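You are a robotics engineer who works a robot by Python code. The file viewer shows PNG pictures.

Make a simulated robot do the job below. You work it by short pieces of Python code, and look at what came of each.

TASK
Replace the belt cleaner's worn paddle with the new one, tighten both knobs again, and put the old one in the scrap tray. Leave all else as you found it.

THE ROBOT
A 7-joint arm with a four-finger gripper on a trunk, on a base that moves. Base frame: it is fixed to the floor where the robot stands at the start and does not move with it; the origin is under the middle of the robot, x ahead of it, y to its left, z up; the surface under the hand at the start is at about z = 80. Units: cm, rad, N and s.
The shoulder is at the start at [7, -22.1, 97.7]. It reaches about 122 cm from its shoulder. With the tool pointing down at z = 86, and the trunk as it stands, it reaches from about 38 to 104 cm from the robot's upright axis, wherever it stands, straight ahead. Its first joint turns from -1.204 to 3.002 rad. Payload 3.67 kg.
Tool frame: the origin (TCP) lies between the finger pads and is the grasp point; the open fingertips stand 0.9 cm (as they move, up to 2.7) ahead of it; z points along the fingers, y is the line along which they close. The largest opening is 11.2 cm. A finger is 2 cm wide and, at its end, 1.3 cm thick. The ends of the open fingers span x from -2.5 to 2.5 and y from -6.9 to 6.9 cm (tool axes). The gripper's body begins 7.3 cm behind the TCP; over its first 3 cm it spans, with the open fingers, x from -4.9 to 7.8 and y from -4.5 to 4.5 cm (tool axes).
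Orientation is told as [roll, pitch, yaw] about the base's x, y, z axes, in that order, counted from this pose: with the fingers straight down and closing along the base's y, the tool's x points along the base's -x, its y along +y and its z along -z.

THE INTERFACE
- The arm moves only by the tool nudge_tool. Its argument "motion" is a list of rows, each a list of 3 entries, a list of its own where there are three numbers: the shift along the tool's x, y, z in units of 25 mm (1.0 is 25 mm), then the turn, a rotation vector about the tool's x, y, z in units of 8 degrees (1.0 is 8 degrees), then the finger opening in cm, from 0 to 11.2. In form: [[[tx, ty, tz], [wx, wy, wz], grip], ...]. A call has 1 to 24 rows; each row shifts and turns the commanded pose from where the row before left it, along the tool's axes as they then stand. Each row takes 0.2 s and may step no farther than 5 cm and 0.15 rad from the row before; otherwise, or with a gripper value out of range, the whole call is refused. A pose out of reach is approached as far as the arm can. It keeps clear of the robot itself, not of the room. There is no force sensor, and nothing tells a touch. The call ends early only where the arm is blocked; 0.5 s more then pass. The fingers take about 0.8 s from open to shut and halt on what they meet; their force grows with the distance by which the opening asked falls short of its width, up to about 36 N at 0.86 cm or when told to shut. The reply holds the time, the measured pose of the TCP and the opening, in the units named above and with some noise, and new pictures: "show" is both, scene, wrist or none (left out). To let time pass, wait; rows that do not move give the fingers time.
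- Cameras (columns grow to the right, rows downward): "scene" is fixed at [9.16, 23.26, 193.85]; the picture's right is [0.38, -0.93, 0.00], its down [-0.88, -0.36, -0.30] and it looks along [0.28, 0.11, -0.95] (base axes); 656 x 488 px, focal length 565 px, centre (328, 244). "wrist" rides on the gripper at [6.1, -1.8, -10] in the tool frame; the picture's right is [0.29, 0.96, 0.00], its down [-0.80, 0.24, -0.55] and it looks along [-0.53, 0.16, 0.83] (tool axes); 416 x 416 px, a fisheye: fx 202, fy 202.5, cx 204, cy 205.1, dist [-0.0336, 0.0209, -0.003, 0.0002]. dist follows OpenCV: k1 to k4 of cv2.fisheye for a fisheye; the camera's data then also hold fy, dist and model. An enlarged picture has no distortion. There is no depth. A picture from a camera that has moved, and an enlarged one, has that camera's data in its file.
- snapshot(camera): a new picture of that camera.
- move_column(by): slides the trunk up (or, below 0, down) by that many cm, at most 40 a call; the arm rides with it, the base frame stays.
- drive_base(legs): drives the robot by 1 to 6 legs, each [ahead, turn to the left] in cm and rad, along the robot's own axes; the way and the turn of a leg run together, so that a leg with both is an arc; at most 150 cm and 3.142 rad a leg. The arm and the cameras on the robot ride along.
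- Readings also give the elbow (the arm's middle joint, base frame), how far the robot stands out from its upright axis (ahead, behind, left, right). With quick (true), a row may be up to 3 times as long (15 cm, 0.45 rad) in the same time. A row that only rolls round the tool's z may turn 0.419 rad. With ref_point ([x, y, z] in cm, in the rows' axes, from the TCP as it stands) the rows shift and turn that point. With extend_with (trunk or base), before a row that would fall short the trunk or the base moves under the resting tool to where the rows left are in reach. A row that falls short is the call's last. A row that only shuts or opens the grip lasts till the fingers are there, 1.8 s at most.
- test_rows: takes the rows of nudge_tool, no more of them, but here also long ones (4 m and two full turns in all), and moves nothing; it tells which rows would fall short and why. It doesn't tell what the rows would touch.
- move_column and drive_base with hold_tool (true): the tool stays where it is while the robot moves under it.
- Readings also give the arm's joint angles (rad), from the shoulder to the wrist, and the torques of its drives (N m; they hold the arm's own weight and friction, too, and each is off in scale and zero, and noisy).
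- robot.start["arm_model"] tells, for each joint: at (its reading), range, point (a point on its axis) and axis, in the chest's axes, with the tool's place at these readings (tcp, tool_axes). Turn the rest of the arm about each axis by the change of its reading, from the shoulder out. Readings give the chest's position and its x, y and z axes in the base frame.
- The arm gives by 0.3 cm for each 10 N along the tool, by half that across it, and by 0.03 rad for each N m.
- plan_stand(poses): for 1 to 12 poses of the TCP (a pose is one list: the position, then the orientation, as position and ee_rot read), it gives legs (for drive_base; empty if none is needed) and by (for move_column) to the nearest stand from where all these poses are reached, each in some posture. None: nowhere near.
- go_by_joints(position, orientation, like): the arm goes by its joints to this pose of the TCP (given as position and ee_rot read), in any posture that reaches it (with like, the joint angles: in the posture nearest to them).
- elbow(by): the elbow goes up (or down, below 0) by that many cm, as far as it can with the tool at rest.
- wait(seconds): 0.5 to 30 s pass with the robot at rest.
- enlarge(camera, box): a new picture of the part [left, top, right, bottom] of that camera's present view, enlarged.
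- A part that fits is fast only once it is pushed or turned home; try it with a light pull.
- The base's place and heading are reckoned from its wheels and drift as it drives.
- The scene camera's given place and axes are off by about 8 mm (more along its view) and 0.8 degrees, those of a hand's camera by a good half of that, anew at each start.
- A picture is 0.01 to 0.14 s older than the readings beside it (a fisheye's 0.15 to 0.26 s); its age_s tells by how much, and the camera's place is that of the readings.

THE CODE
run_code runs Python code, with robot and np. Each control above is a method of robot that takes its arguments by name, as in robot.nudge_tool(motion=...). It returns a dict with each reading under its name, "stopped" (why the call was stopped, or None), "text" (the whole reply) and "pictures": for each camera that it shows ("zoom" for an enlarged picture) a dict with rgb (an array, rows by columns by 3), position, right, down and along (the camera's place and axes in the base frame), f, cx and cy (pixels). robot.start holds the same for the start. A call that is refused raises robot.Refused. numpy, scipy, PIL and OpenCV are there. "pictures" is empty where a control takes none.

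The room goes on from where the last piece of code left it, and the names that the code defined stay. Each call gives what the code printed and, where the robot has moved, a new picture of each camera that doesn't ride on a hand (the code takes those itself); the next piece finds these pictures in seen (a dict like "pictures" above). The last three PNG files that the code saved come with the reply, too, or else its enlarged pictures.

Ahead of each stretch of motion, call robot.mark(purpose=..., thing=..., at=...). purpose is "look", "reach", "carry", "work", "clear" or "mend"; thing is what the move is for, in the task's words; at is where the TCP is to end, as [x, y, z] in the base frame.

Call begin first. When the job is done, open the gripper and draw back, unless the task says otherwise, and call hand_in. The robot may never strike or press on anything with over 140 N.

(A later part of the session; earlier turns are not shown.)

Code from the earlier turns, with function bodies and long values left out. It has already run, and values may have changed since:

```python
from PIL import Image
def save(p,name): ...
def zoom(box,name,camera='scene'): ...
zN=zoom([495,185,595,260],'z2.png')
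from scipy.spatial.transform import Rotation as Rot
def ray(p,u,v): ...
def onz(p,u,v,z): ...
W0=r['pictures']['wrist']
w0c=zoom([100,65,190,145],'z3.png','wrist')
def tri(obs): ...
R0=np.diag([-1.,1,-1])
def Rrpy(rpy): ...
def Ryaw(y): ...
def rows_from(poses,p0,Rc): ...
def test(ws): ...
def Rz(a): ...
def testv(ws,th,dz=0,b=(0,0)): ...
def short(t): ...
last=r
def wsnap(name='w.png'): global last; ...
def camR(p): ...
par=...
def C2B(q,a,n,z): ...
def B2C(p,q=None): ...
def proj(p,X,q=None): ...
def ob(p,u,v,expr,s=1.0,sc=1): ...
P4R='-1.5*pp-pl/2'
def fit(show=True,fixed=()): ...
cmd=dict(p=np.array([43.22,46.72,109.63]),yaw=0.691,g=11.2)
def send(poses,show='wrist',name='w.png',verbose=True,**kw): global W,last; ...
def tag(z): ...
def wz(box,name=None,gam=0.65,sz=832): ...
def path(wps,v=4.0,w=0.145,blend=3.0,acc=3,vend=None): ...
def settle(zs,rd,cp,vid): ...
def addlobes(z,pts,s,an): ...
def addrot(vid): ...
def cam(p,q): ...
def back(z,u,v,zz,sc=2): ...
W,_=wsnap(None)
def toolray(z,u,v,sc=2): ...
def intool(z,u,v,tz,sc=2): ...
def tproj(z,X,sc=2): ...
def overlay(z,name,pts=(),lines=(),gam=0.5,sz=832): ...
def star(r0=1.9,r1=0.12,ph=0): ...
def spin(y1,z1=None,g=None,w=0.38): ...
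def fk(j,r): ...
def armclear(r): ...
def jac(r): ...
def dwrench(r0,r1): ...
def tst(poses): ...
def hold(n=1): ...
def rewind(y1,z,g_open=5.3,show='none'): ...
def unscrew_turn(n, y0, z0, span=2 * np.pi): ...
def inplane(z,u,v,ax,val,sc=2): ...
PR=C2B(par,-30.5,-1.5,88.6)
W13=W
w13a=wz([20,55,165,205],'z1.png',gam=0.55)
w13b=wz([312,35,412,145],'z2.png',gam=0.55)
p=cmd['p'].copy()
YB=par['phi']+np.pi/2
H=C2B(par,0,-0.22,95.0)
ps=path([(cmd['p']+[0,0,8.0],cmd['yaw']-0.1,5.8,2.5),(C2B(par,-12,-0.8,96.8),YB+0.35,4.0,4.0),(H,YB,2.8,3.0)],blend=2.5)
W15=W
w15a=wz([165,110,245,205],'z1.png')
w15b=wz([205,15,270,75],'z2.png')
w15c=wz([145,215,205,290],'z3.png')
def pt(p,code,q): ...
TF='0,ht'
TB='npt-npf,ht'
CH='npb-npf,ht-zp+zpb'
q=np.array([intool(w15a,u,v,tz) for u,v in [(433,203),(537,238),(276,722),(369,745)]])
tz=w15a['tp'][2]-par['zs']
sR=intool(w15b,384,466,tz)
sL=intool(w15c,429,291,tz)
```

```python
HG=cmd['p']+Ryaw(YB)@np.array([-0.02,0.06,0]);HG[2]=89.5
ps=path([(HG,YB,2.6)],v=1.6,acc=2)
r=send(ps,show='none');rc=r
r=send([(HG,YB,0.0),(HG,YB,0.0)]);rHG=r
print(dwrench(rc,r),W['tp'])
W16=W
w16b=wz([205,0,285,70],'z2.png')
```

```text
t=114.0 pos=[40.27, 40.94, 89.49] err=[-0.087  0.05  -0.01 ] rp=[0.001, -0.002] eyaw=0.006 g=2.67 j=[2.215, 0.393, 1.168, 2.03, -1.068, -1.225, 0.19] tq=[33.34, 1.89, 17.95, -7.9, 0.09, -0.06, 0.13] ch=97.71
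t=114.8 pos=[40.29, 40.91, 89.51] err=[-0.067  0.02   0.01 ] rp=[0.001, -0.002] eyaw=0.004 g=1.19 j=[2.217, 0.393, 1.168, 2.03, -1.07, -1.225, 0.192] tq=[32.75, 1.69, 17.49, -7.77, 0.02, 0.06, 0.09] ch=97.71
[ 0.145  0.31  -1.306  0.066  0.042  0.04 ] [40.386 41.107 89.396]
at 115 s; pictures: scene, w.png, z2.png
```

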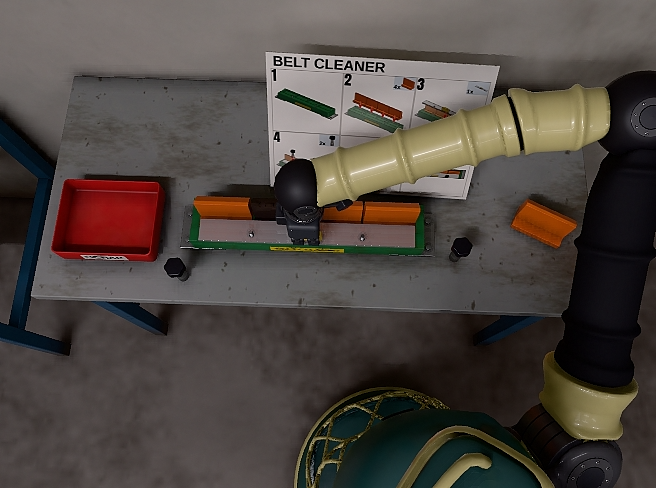

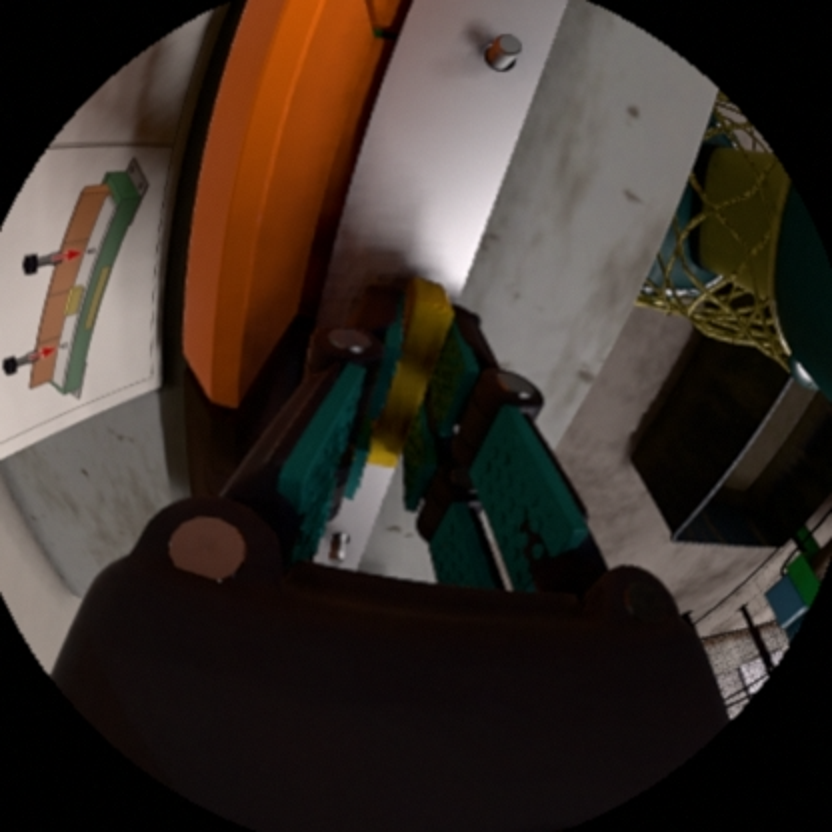

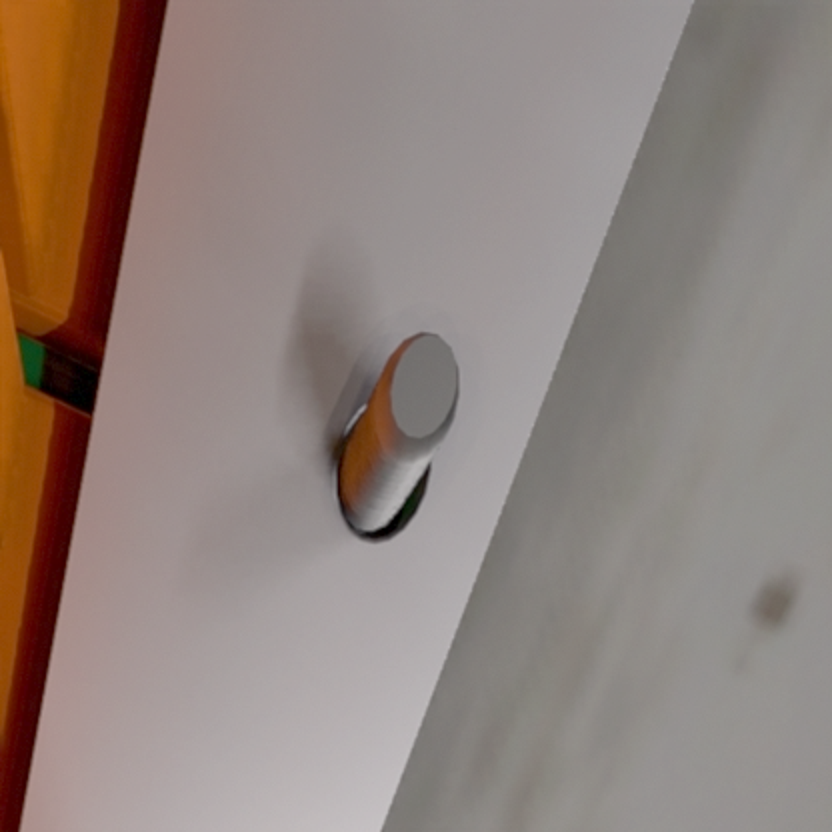

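```python
w16c=wz([145,245,200,295],None)
PB=C2B(par,-0.5,-7.6,84.0)
robot.mark(purpose='carry',thing='clamp bar',at=[PB[0],PB[1],84.0])
ps=path([(HG+[0,0,3.4],YB,0)],v=1.0,acc=2)
r=send(ps+[ps[-1]]);rBup=r
print(dwrench(rHG,r),W['tp'])
W17=W
w17b=wz([205,0,285,70],'z1.png');w17c=wz([145,225,205,295],'z2.png')
```

```text
t=116.1 pos=[40.25, 40.92, 92.88] err=[-0.107  0.03  -0.02 ] rp=[0.004, -0.001] eyaw=0.005 g=1.19 j=[2.244, 0.401, 1.197, 2.009, -1.023, -1.267, 0.168] tq=[33.48, 3.08, 19.45, -9.77, -0.03, -0.13, 0.05] ch=97.67
[ 1.932  1.846  4.166 -0.55   0.314  0.05 ] [40.172 40.999 92.769]
at 116 s; pictures: scene, w.png, z1.png, z2.png
```

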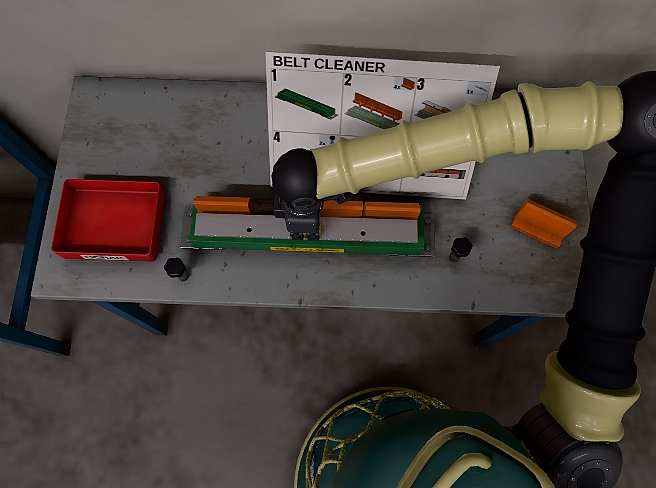

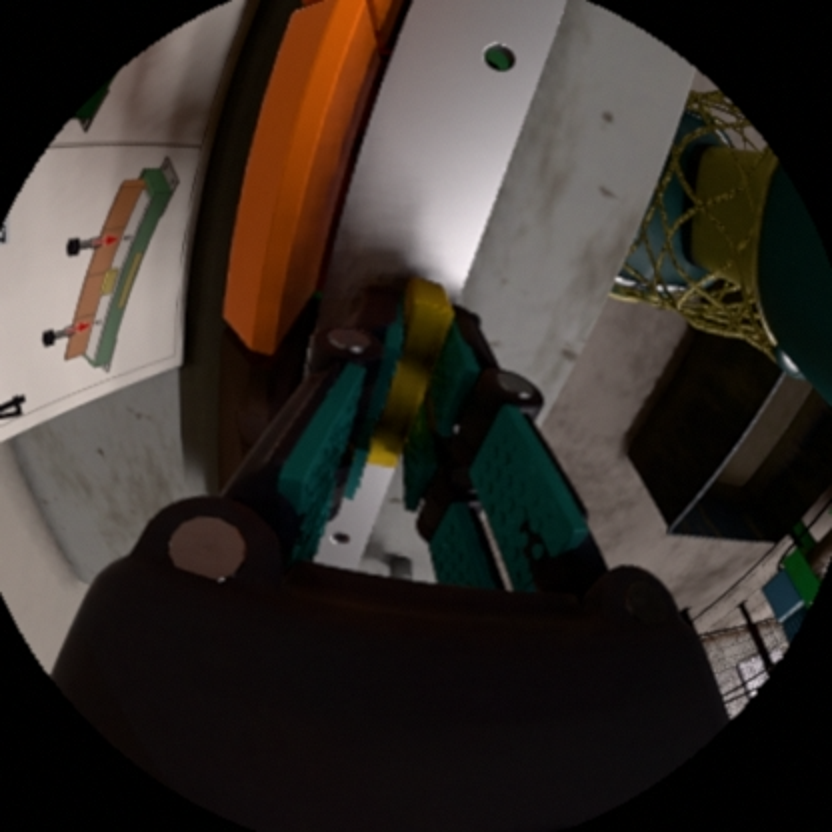

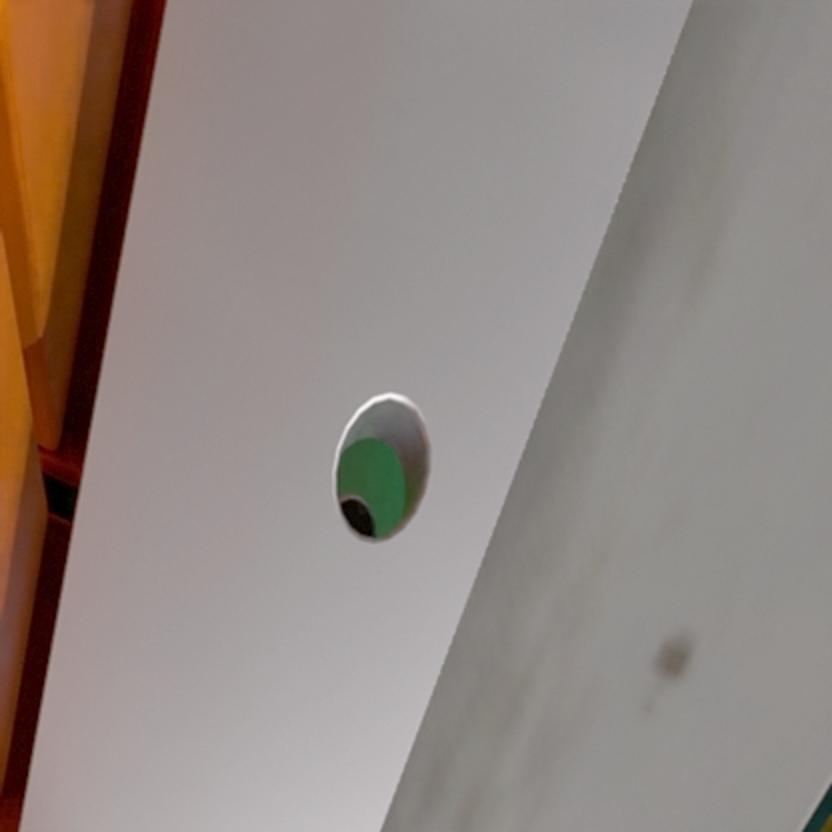

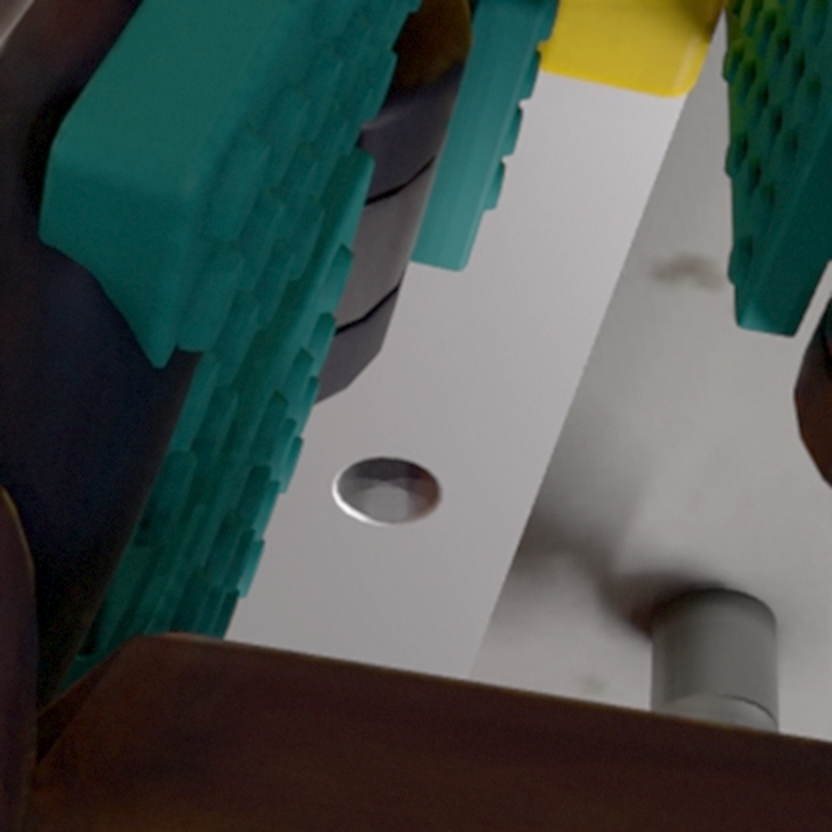

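```python
refUpL=robot.enlarge(camera='scene',box=[225,205,285,250])['pictures']['zoom'];refUpR=robot.enlarge(camera='scene',box=[333,208,393,253])['pictures']['zoom']
PB=C2B(par,-1.0,-8.0,84.45)
ps=path([([PB[0],PB[1],93.2],YB,0,2.5),(PB,YB,0,2.2)],blend=2.0)
t=tst(ps);print(len(ps),t)
if t.startswith('every'):
    r=send(ps,show='none');rc=r
    r=send([(cmd['p']+[0,0,-0.3],YB,0),(cmd['p']+[0,0,-0.5],YB,0),(cmd['p']+[0,0,-0.5],YB,0)])
    print(dwrench(rc,r),W['tp'])
```

```text
9 every row is in reach
t=118.3 pos=[33.42, 37.37, 84.22] err=[-0.014  0.023 -0.23 ] rp=[0.004, -0.001] eyaw=0.005 g=1.19 j=[2.211, 0.337, 1.148, 2.187, -1.138, -1.105, 0.379] tq=[32.17, 4.39, 18.33, -7.65, 0.08, -0.11, 0.02] ch=97.65
t=119.3 pos=[33.44, 37.37, 83.87] err=[ 0.006  0.023 -0.08 ] rp=[0.005, -0.001] eyaw=0.005 g=1.19 j=[2.21, 0.335, 1.143, 2.187, -1.141, -1.1, 0.38] tq=[32.27, 2.05, 17.95, -7.99, 0.07, -0.13, 0.02] ch=97.64
[-2.736  4.102 -1.313 -0.916 -0.642 -0.003] [33.45  37.47  83.835]
at 119 s; pictures: scene, w.png
```

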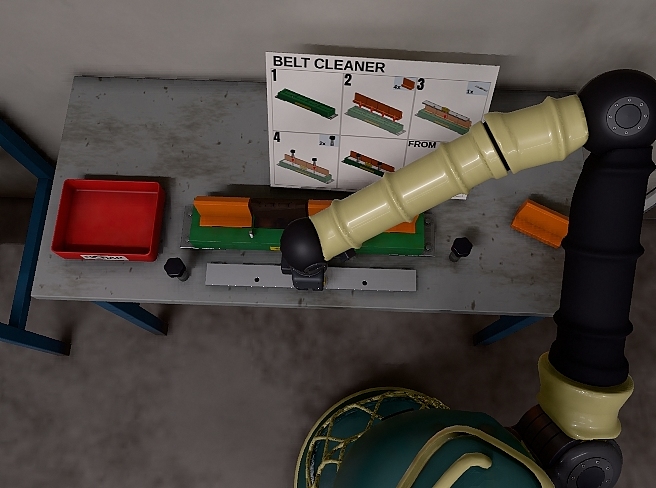

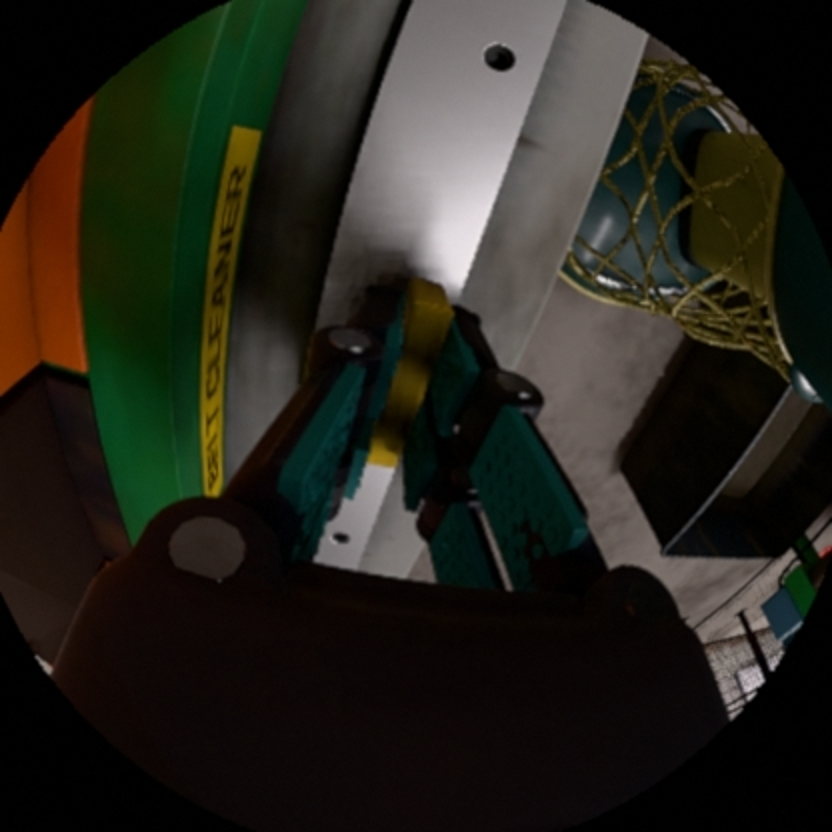

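```python
r=send([(cmd['p']+[0,0,-0.25],YB,0),(cmd['p']+[0,0,-0.25],YB,0)],name=None)
print(dwrench(rc,r),W['tp'])
```

```text
t=119.7 pos=[33.42, 37.38, 83.86] err=[-0.014  0.033  0.16 ] rp=[0.007, -0.002] eyaw=0.005 g=1.19 j=[2.208, 0.335, 1.141, 2.187, -1.141, -1.098, 0.379] tq=[29.69, 2.08, 15.65, -6.8, 0.0, -0.35, -0.02] ch=97.66
[-0.949  2.463 -6.75  -0.678 -0.424  0.04 ] [33.428 37.462 83.825]
at 120 s; pictures: scene
```

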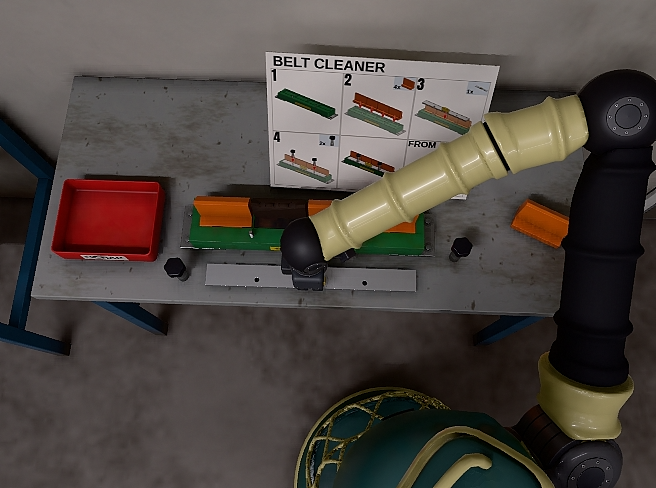

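```python
p=cmd['p'].copy();p[2]=83.9
robot.mark(purpose='clear',thing='clamp bar',at=[p[0],p[1],90])
r=send([(p,YB,1.0),(p,YB,1.6),(p,YB,2.4),(p,YB,3.0),(p,YB,3.0)],name=None);PBc=cmd['p'].copy();W18=W
NB=(par['npf']+par['npb'])/2
OP=C2B(par,par['pp']/2,NB,96.0)
robot.mark(purpose='reach',thing='worn paddle',at=[OP[0],OP[1],89.9])
ps=path([(C2B(par,0,-6.5,97.5),YB,4.0,3.5),(OP+[0,0,1.0],YB,4.8,3.5)],blend=4)
print(len(ps),[B2C(p[0]).round(1).tolist() for p in ps])
r=send(ps+[ps[-1]])
W19=W
w19a=wz([140,60,290,230],'z1.png',gam=0.45)
settle([W19,w19a],last['position'],cmd['p'],19);addrot(19)
```

```text
t=121.0 pos=[33.36, 37.33, 83.87] err=[-0.074 -0.017 -0.03 ] rp=[0.001, -0.004] eyaw=0.002 g=2.99 j=[2.213, 0.333, 1.14, 2.19, -1.145, -1.094, 0.384] tq=[30.88, 3.64, 16.45, -6.71, 0.08, -0.1, 0.05] ch=97.64
10 [[-0.9, -7.9, 84.9], [-0.8, -7.7, 87.0], [-0.5, -7.3, 90.2], [-0.3, -7.0, 93.3], [0.2, -6.0, 96.2], [1.5, -3.4, 97.3], [2.8, -0.6, 97.2], [4.2, 2.3, 97.1], [5.1, 4.2, 97.0], [5.5, 5.1, 97.0]]
t=123.8 pos=[43.44, 48.0, 96.87] err=[-0.107  0.046 -0.13 ] rp=[0.002, -0.001] eyaw=0.005 g=4.82 j=[2.218, 0.319, 1.225, 1.782, -0.983, -1.361, 0.052] tq=[35.23, 4.78, 18.14, -8.78, -0.02, -0.04, 0.14] ch=97.62
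at 124 s; pictures: scene, w.png, z1.png
```

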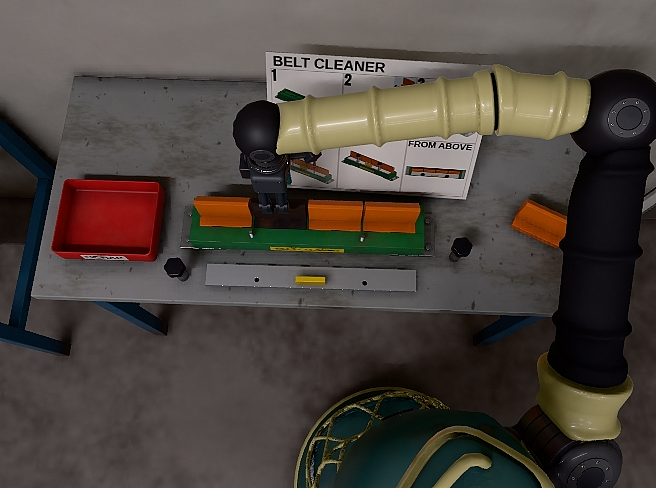

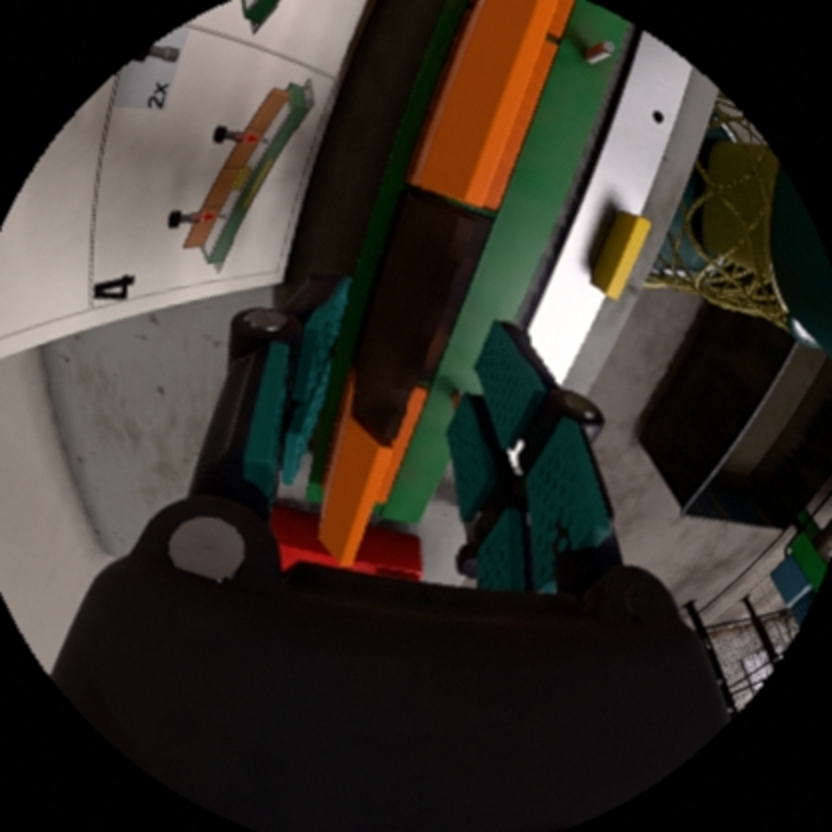

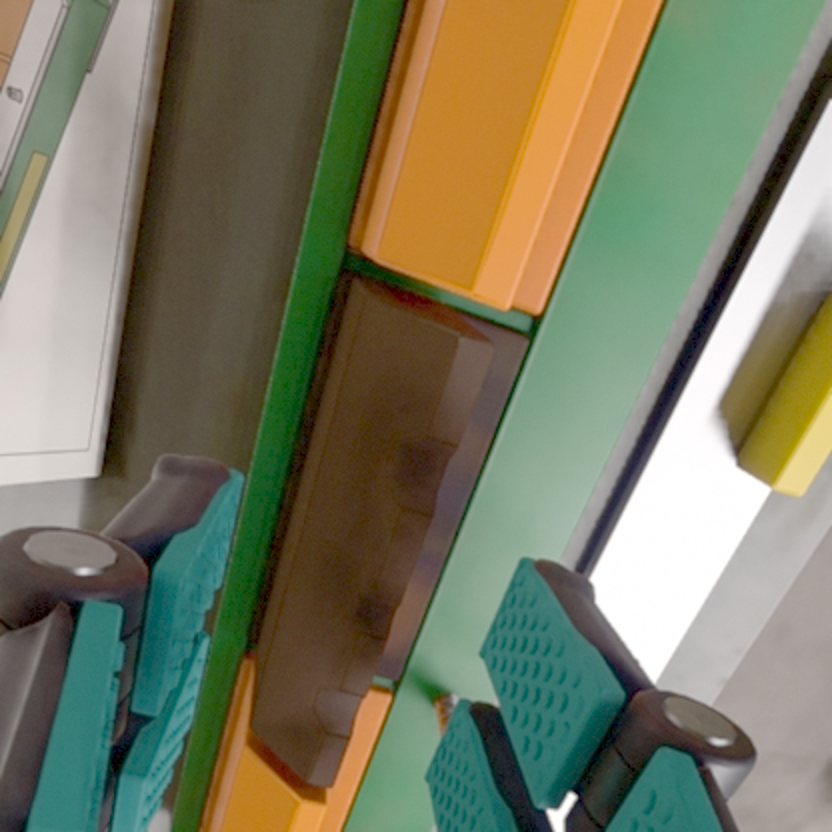

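```python
def padwire(F):
    q=par;L=q['pl']/2;fl=q['fl']+0.05
    prof=[(0,q['hf']),(0,q['ht']),(q['npt']-q['npf'],q['ht']),(q['npb']-q['npf'],q['ht']-q['zp']+q['zpb']),(q['npb']-q['npf'],q['hf'])]
    ls=[[F(s*L,n,h) for n,h in prof] for s in(-1,1)]+[[F(-L,n,h),F(L,n,h)] for n,h in prof[1:4]]
    ls+=[[F(a,n,q['hf']) for a,n in[(-fl,q['ff']),(fl,q['ff']),(fl,q['fb']),(-fl,q['fb']),(-fl,q['ff'])]]]
    return ls
def pk(k): return lambda a,n,h:C2B(par,k*par['pp']+a,par['npf']+n,par['zp']-par['ht']+h)
def drawm(z,name,ls,gam=0.45,sz=832):
    sc=sz/z['rgb'].shape[1]
    overlay(z,name,lines=[[sc*proj(z,X) for X in l] for l in ls],gam=gam,sz=sz)
drawm(w19a,'z1.png',padwire(pk(.5))+padwire(pk(-.5))+padwire(pk(1.5)))
print(w19a['tp'],B2C(w19a['tp']))
```

```text
[43.508 48.021 96.899] [ 5.576  5.121 96.899]
at 124 s; pictures: z1.png
```

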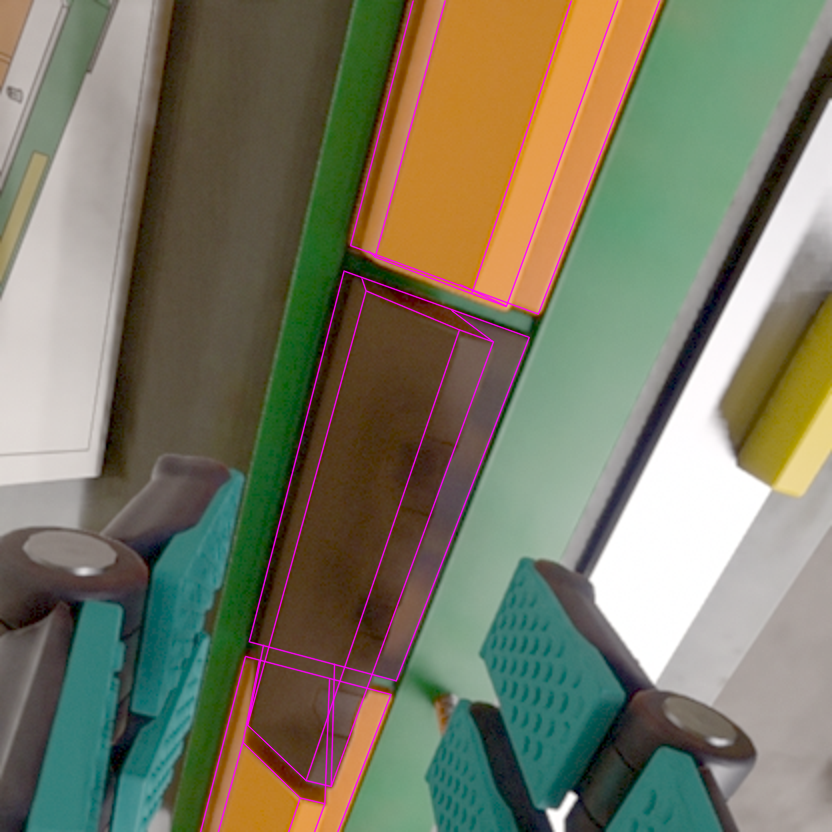

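```python
OG=C2B(par,par['pp']/2-0.04,NB,89.95)
ps=path([(OG,YB,4.2)],v=2.2,acc=2)
r=send(ps,show='none');rc=r
r=send([(OG,YB,0.0),(OG,YB,0.0)]);rOG=r
print(dwrench(rc,r),W['tp']);W20=W
w20a=wz([140,60,290,230],'z1.png',gam=0.45)
```

```text
t=125.4 pos=[43.61, 47.89, 89.9] err=[ 0.05  -0.026 -0.05 ] rp=[0.002, 0.001] eyaw=0.003 g=4.26 j=[2.162, 0.311, 1.171, 1.831, -1.054, -1.271, 0.091] tq=[35.32, 4.82, 18.81, -8.27, 0.1, -0.15, 0.03] ch=97.61
t=126.2 pos=[43.58, 47.94, 89.95] err=[0.02  0.024 0.   ] rp=[0.004, -0.001] eyaw=0.003 g=2.5 j=[2.162, 0.311, 1.171, 1.829, -1.051, -1.272, 0.089] tq=[35.57, 3.85, 18.4, -7.9, -0.12, -0.11, -0.02] ch=97.61
[-0.926  0.481 -0.72   0.019 -0.39   0.048] [43.409 48.072 89.932]
at 126 s; pictures: scene, w.png, z1.png
```

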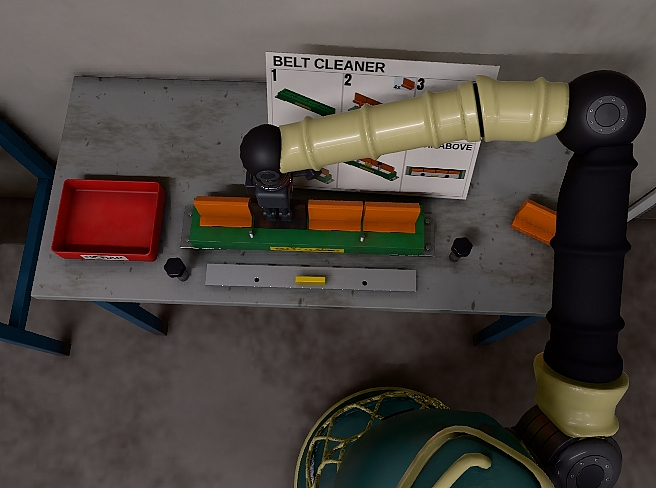

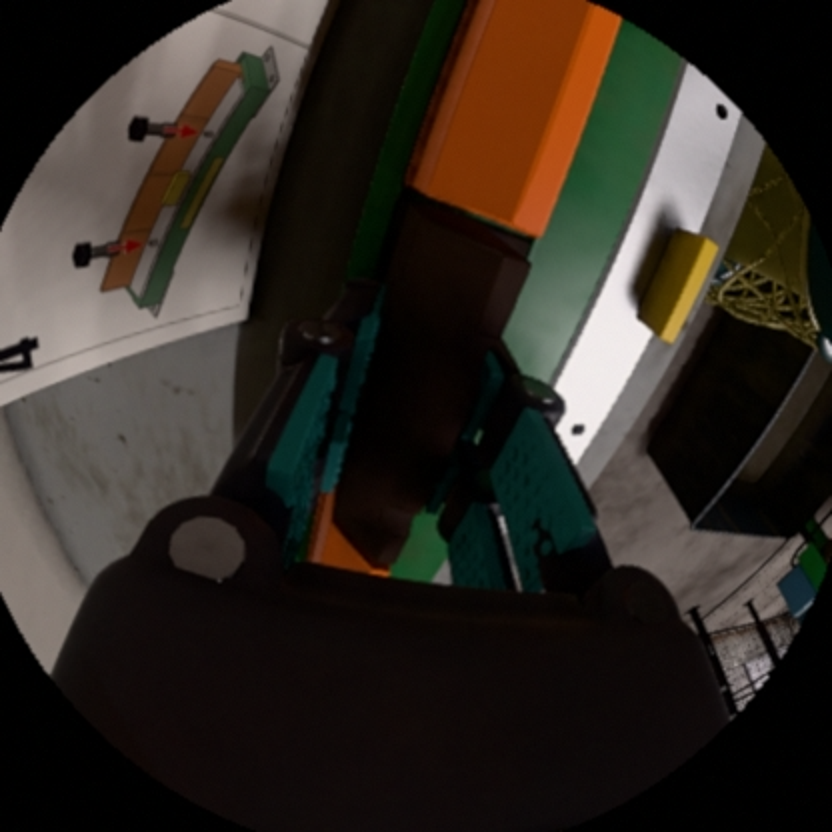

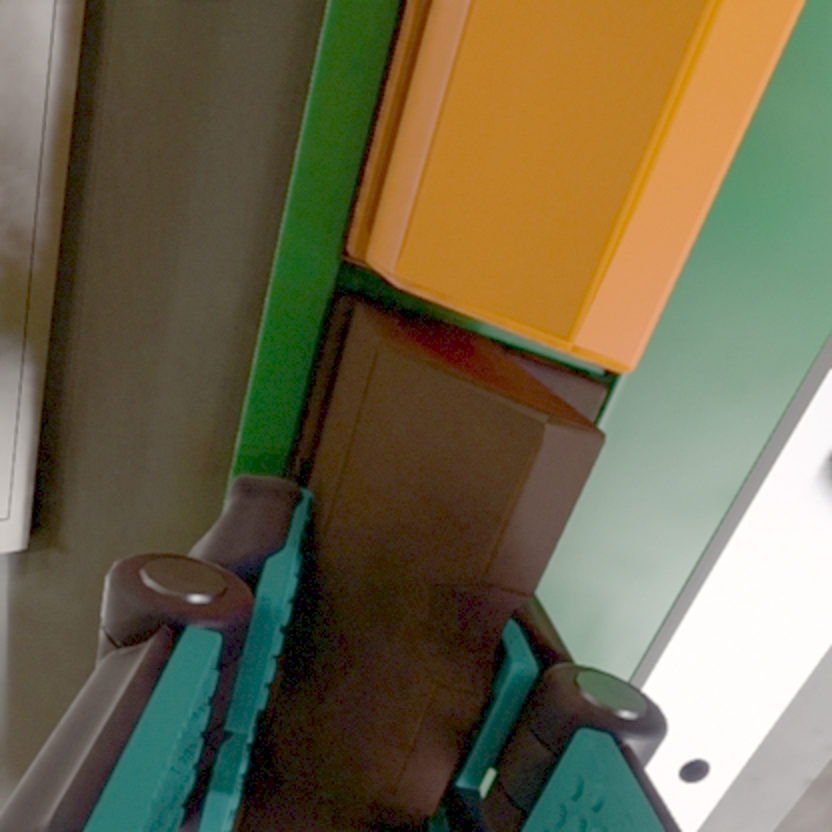

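```python
PO=C2B(par,20.0,15.5,86.3)
robot.mark(purpose='carry',thing='worn paddle',at=[PO[0],PO[1],85.8])
ps=path([(OG+[0,0,2.0],YB,0,1.0),(OG+[0,0,11.0],YB,0,2.6),([PO[0],PO[1],100.6],YB,0,3.5),(PO,YB,0,2.8)],blend=2.0)
t=tst(ps);print(len(ps),t,[B2C(p[0]).round(1).tolist() for p in ps])
if t.startswith('every'):
    r=send(ps,show='none');rc=r;print(armclear(r))
    r=send([(cmd['p']+[0,0,-0.35],YB,0),(cmd['p']+[0,0,-0.6],YB,0),(cmd['p']+[0,0,-0.6],YB,0)])
    print(dwrench(rc,r),W['tp'])
```

```text
17 every row is in reach [[5.5, 5.1, 90.3], [5.5, 5.1, 90.9], [5.5, 5.1, 92.5], [5.5, 5.1, 95.0], [5.5, 5.1, 97.6], [5.7, 5.3, 100.2], [8.3, 7.1, 100.9], [11.1, 9.2, 100.8], [14.0, 11.2, 100.7], [16.8, 13.2, 100.7], [19.5, 15.2, 100.2], [20.0, 15.5, 97.5], [20.0, 15.5, 94.7], [20.0, 15.5, 91.9], [20.0, 15.5, 89.1], [20.0, 15.5, 87.2], [20.0, 15.5, 86.3]]
t=130.2 pos=[48.18, 65.17, 86.22] err=[-0.137  0.043 -0.08 ] rp=[0.002, -0.001] eyaw=0.003 g=2.5 j=[1.995, 0.047, 1.159, 1.314, -1.045, -1.339, -0.119] tq=[44.17, 9.72, 19.63, -8.76, 0.08, -0.03, 0.05] ch=97.65
[[-43.234 -38.197  97.651]
 [-26.358   6.847 117.752]
 [ 20.088  15.452 108.428]]
t=130.9 pos=[48.17, 65.18, 85.97] err=[-0.147  0.053  0.27 ] rp=[0.004, -0.001] eyaw=0.005 g=2.5 j=[1.991, 0.045, 1.155, 1.314, -1.045, -1.335, -0.122] tq=[40.22, 7.94, 16.53, -7.6, 0.16, -0.46, 0.07] ch=97.73
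[ 0.188  2.404 -5.415 -0.977  0.011 -0.02 ] [48.23  65.308 85.929]
at 131 s; pictures: scene, w.png
```

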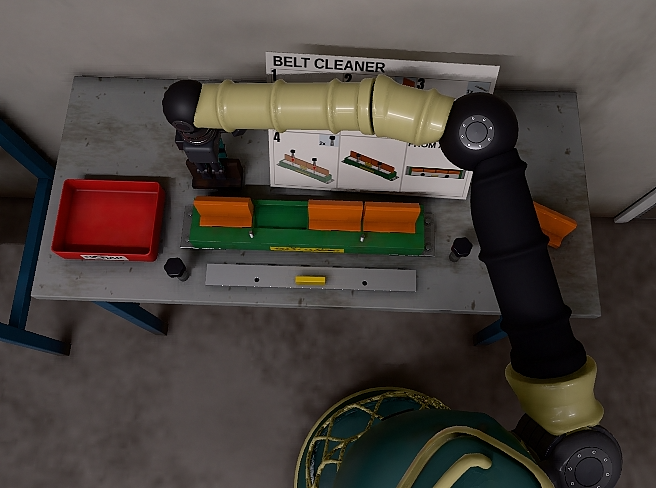

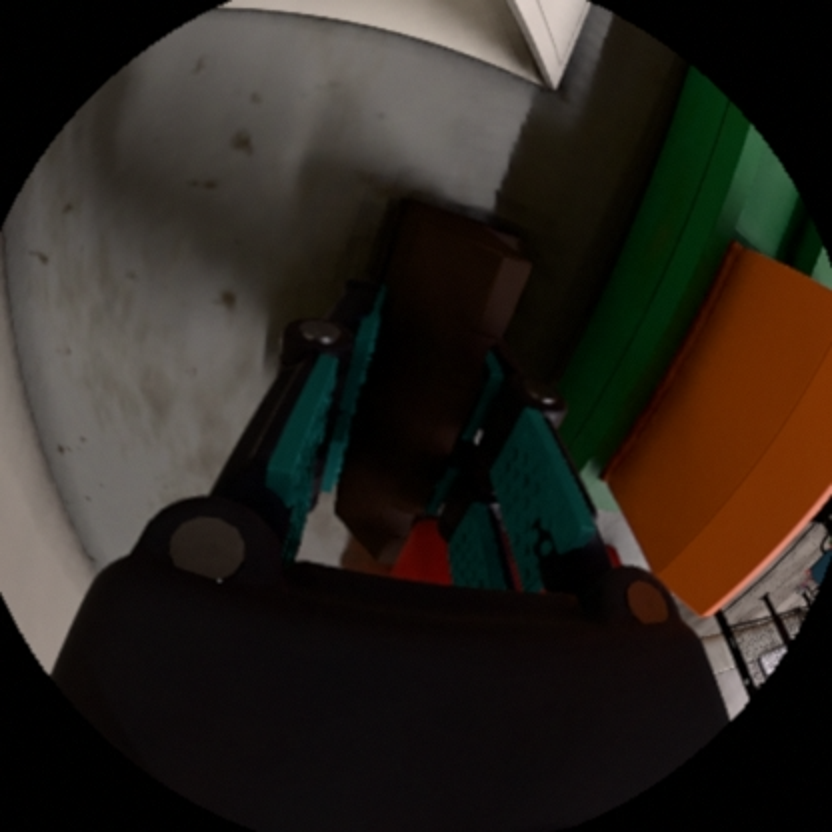

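```python
zP=robot.enlarge(camera='scene',box=[235,180,330,250])['pictures']['zoom']
drawm(zP,'z2.png',[],gam=0.6,sz=820)
p=cmd['p'].copy();p[2]=85.92
robot.mark(purpose='clear',thing='worn paddle',at=[p[0],p[1],96])
r=send([(p,YB,2.3),(p,YB,3.0),(p,YB,3.8),(p,YB,4.4)],show='none');POc=cmd['p'].copy()
def Nf(a,n,h): return C2B(dict(cx=par['qx'],cy=par['qy'],phi=par['qphi']),a,n,par['zt']+h)
NH=Nf(0,NB-par['npf'],0);NH[2]=93.0;YN=par['qphi']+np.pi/2
robot.mark(purpose='reach',thing='new paddle',at=[NH[0],NH[1],85.95])
ps=path([(cmd['p']+[0,0,12.0],YB,4.6,3.5),(C2B(par,3,8,98.5),YB-0.1,4.8,4.8),(C2B(par,-36,6.5,98),YN+0.08,4.8,4.8),(NH,YN,4.8,4.0)],blend=4)
t=tst(ps);print(len(ps),t,[B2C(p[0]).round(1).tolist() for p in ps])
if t.startswith('every'):
    r=send(ps+[ps[-1]]);print(armclear(r))
    W21=W;w21a=wz([140,60,290,230],None);settle([W21,w21a],last['position'],cmd['p'],21);addrot(21)
    drawm(w21a,'z1.png',padwire(Nf),gam=0.7)
```

```text
t=132.0 pos=[48.14, 65.15, 85.88] err=[-0.177  0.023 -0.04 ] rp=[0.0, -0.001] eyaw=0.005 g=4.42 j=[1.993, 0.045, 1.152, 1.316, -1.047, -1.332, -0.119] tq=[42.18, 9.19, 18.08, -8.5, 0.09, -0.12, 0.06] ch=97.71
21 every row is in reach [[20.0, 15.5, 87.1], [20.0, 15.5, 89.3], [20.0, 15.5, 92.7], [19.6, 15.3, 96.2], [16.3, 13.9, 98.0], [12.1, 12.0, 98.2], [7.8, 10.1, 98.3], [3.4, 8.5, 98.4], [-1.2, 7.8, 98.4], [-5.8, 7.7, 98.4], [-10.4, 7.5, 98.3], [-15.1, 7.3, 98.3], [-19.7, 7.1, 98.2], [-24.4, 6.9, 98.1], [-29.0, 6.8, 98.1], [-33.7, 6.6, 98.0], [-37.8, 6.5, 97.2], [-41.5, 6.5, 95.8], [-45.1, 6.4, 94.4], [-47.5, 6.4, 93.5], [-48.7, 6.4, 93.0]]
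t=136.8 pos=[63.34, -2.69, 93.05] err=[ 0.012 -0.132  0.05 ] rp=[0.006, -0.003] eyaw=0.005 g=4.83 j=[2.597, 1.484, 0.93, 2.285, -1.251, -1.803, 0.023] tq=[14.32, -41.67, 17.43, -4.83, 0.02, -0.18, 0.13] ch=97.57
[[-43.205 -38.218  97.568]
 [-89.908 -15.642 102.762]
 [-48.939   6.449 115.081]]
at 137 s; pictures: scene, z2.png, w.png, z1.png
```

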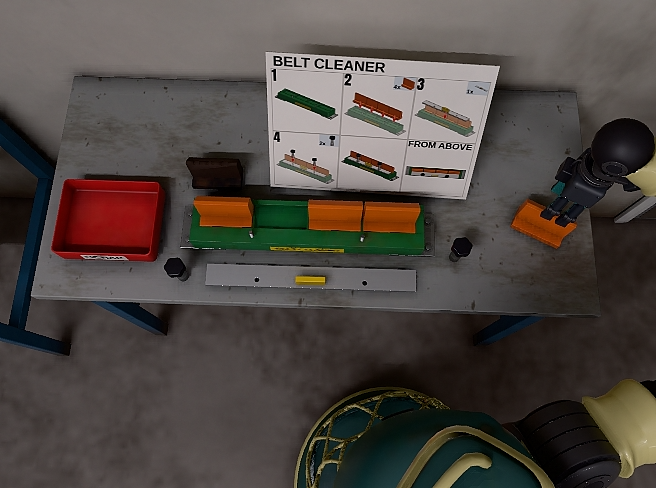

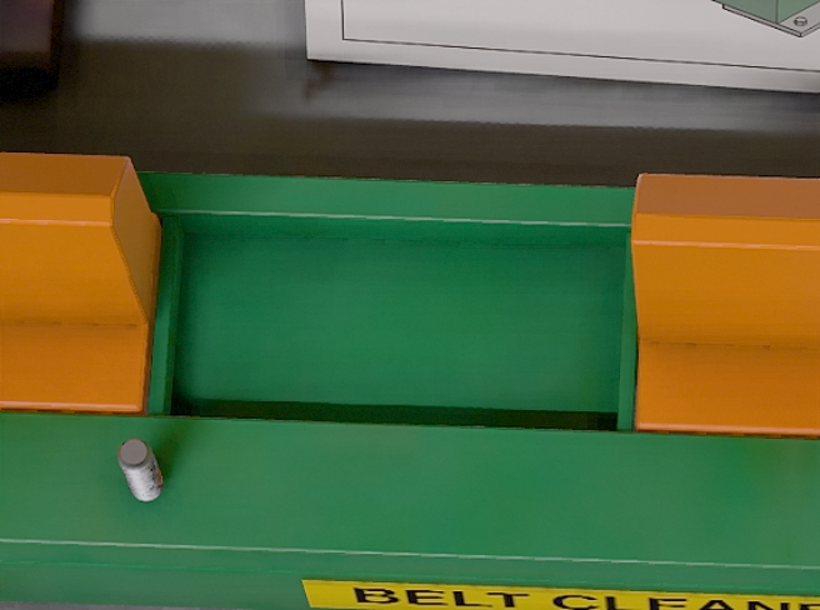

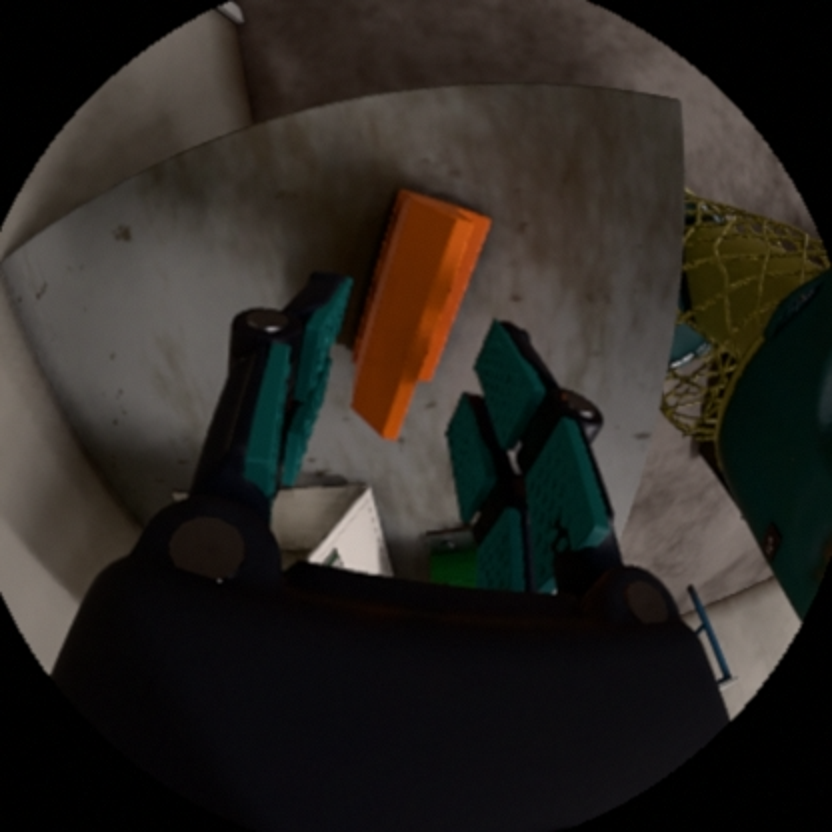

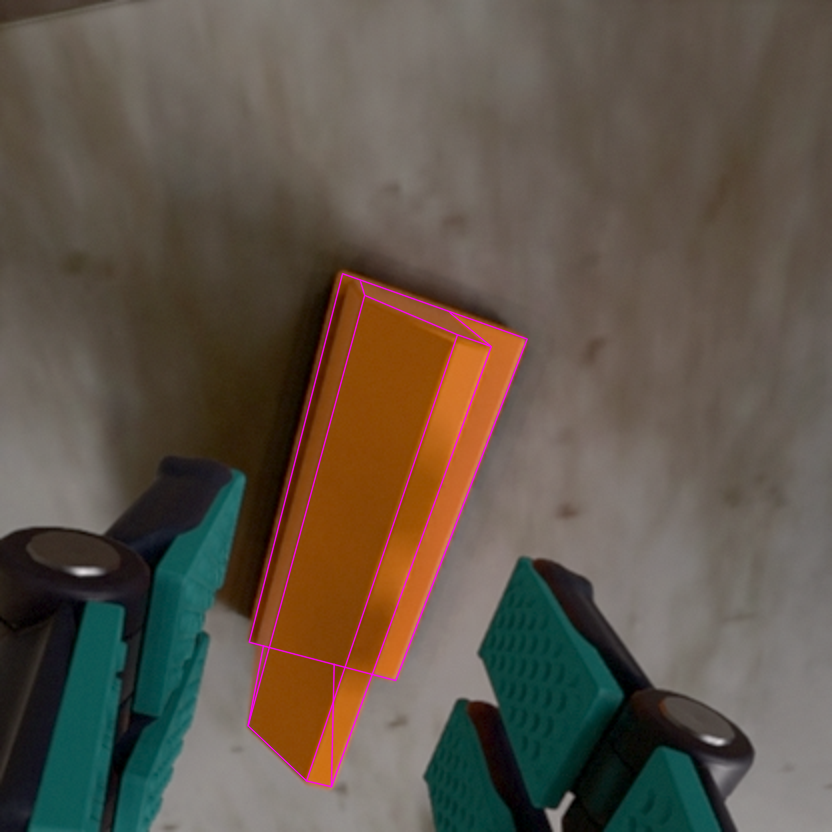

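```python
E=np.array(last['elbow']);print(E)
ims=[]
for Wx in (W21,W0,W13):
    ls=[[2*proj(Wx,[E[0]+12*np.cos(t),E[1]+12*np.sin(t),zz]) for t in np.linspace(0,6.3,30)] for zz in (0,40,70)]
    overlay(Wx,'t.png',lines=ls,gam=0.5);ims.append(np.array(Image.open('t.png').resize((560,560))))
Image.fromarray(np.hstack(ims)).save('t.png')
```

```text
[ 56.83 -48.49 102.58]
at 137 s; pictures: t.png
```

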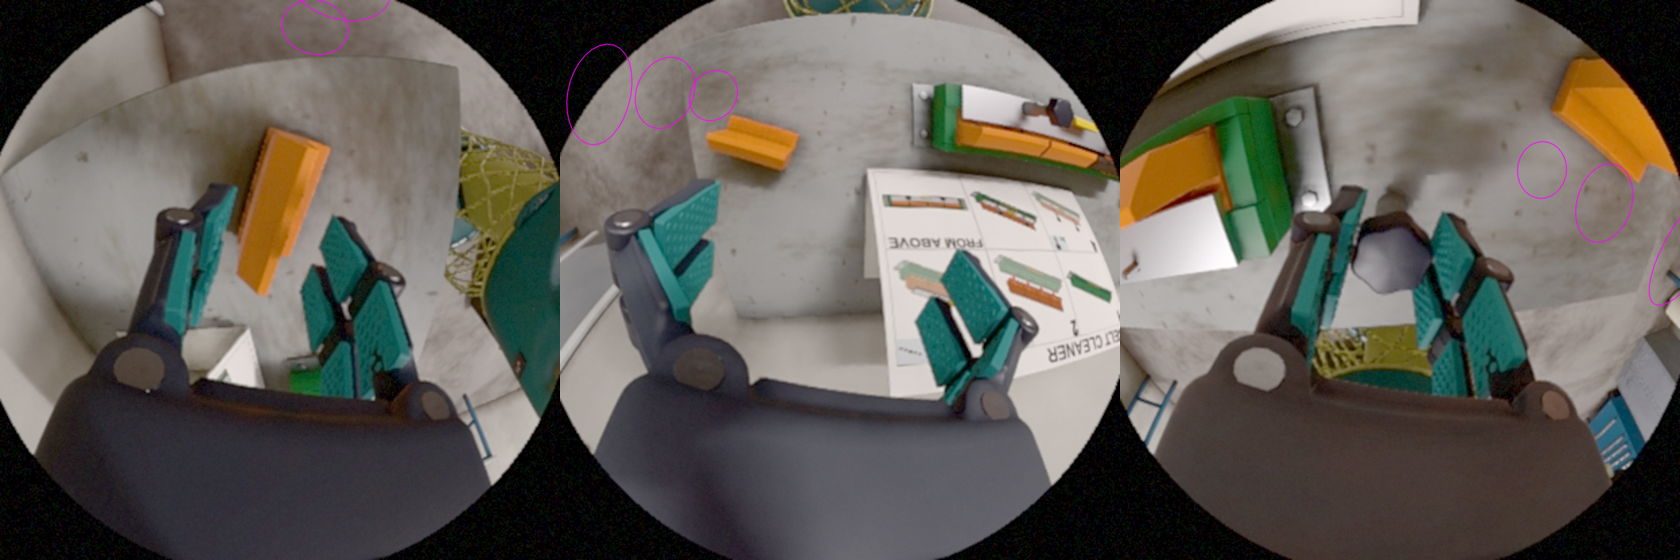

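```python
print(B2C(w21a['tp'],dict(cx=par['qx'],cy=par['qy'],phi=par['qphi'])))
NG=Nf(-0.03,NB-par['npf'],0);NG[2]=85.97
ps=path([(NG,YN,4.2)],v=2.2,acc=2)
r=send(ps,show='none');rc=r
r=send([(NG,YN,0.0),(NG,YN,0.0)]);rNG=r
print(dwrench(rc,r),W['tp']);W22=W
w22a=wz([140,60,290,230],None)
def Tf(z,da=0,dn=0,dz=0): return lambda a,n,h: z['tp']+z['tR']@np.array([-(a+da),-(n-(NB-par['npf'])+dn),6.08-h+dz])
def drawT(z,name,**k):
    zz=dict(z);zz['fing']=True;drawm(zz,name,padwire(Tf(z,**k)),gam=0.55)
drawT(w22a,'z1.png');drawT(w20a,'z2.png')
```

```text
[-0.032  1.195 92.999]
t=138.5 pos=[63.48, -2.67, 85.9] err=[ 0.155 -0.082 -0.07 ] rp=[0.0, 0.002] eyaw=0.005 g=4.15 j=[2.529, 1.527, 0.853, 2.332, -1.379, -1.721, 0.016] tq=[14.45, -39.24, 18.19, -2.57, 0.07, -0.13, 0.06] ch=97.56
t=139.7 pos=[63.46, -2.46, 85.97] err=[0.135 0.128 0.   ] rp=[0.0, 0.002] eyaw=0.003 g=2.53 j=[2.529, 1.525, 0.853, 2.332, -1.377, -1.719, 0.017] tq=[14.54, -39.71, 18.54, -2.85, 0.12, 0.03, 0.05] ch=97.56
[ 0.713  1.718  0.755 -0.217  0.195  0.01 ] [63.523 -2.515 85.888]
at 140 s; pictures: scene, w.png, z1.png, z2.png
```

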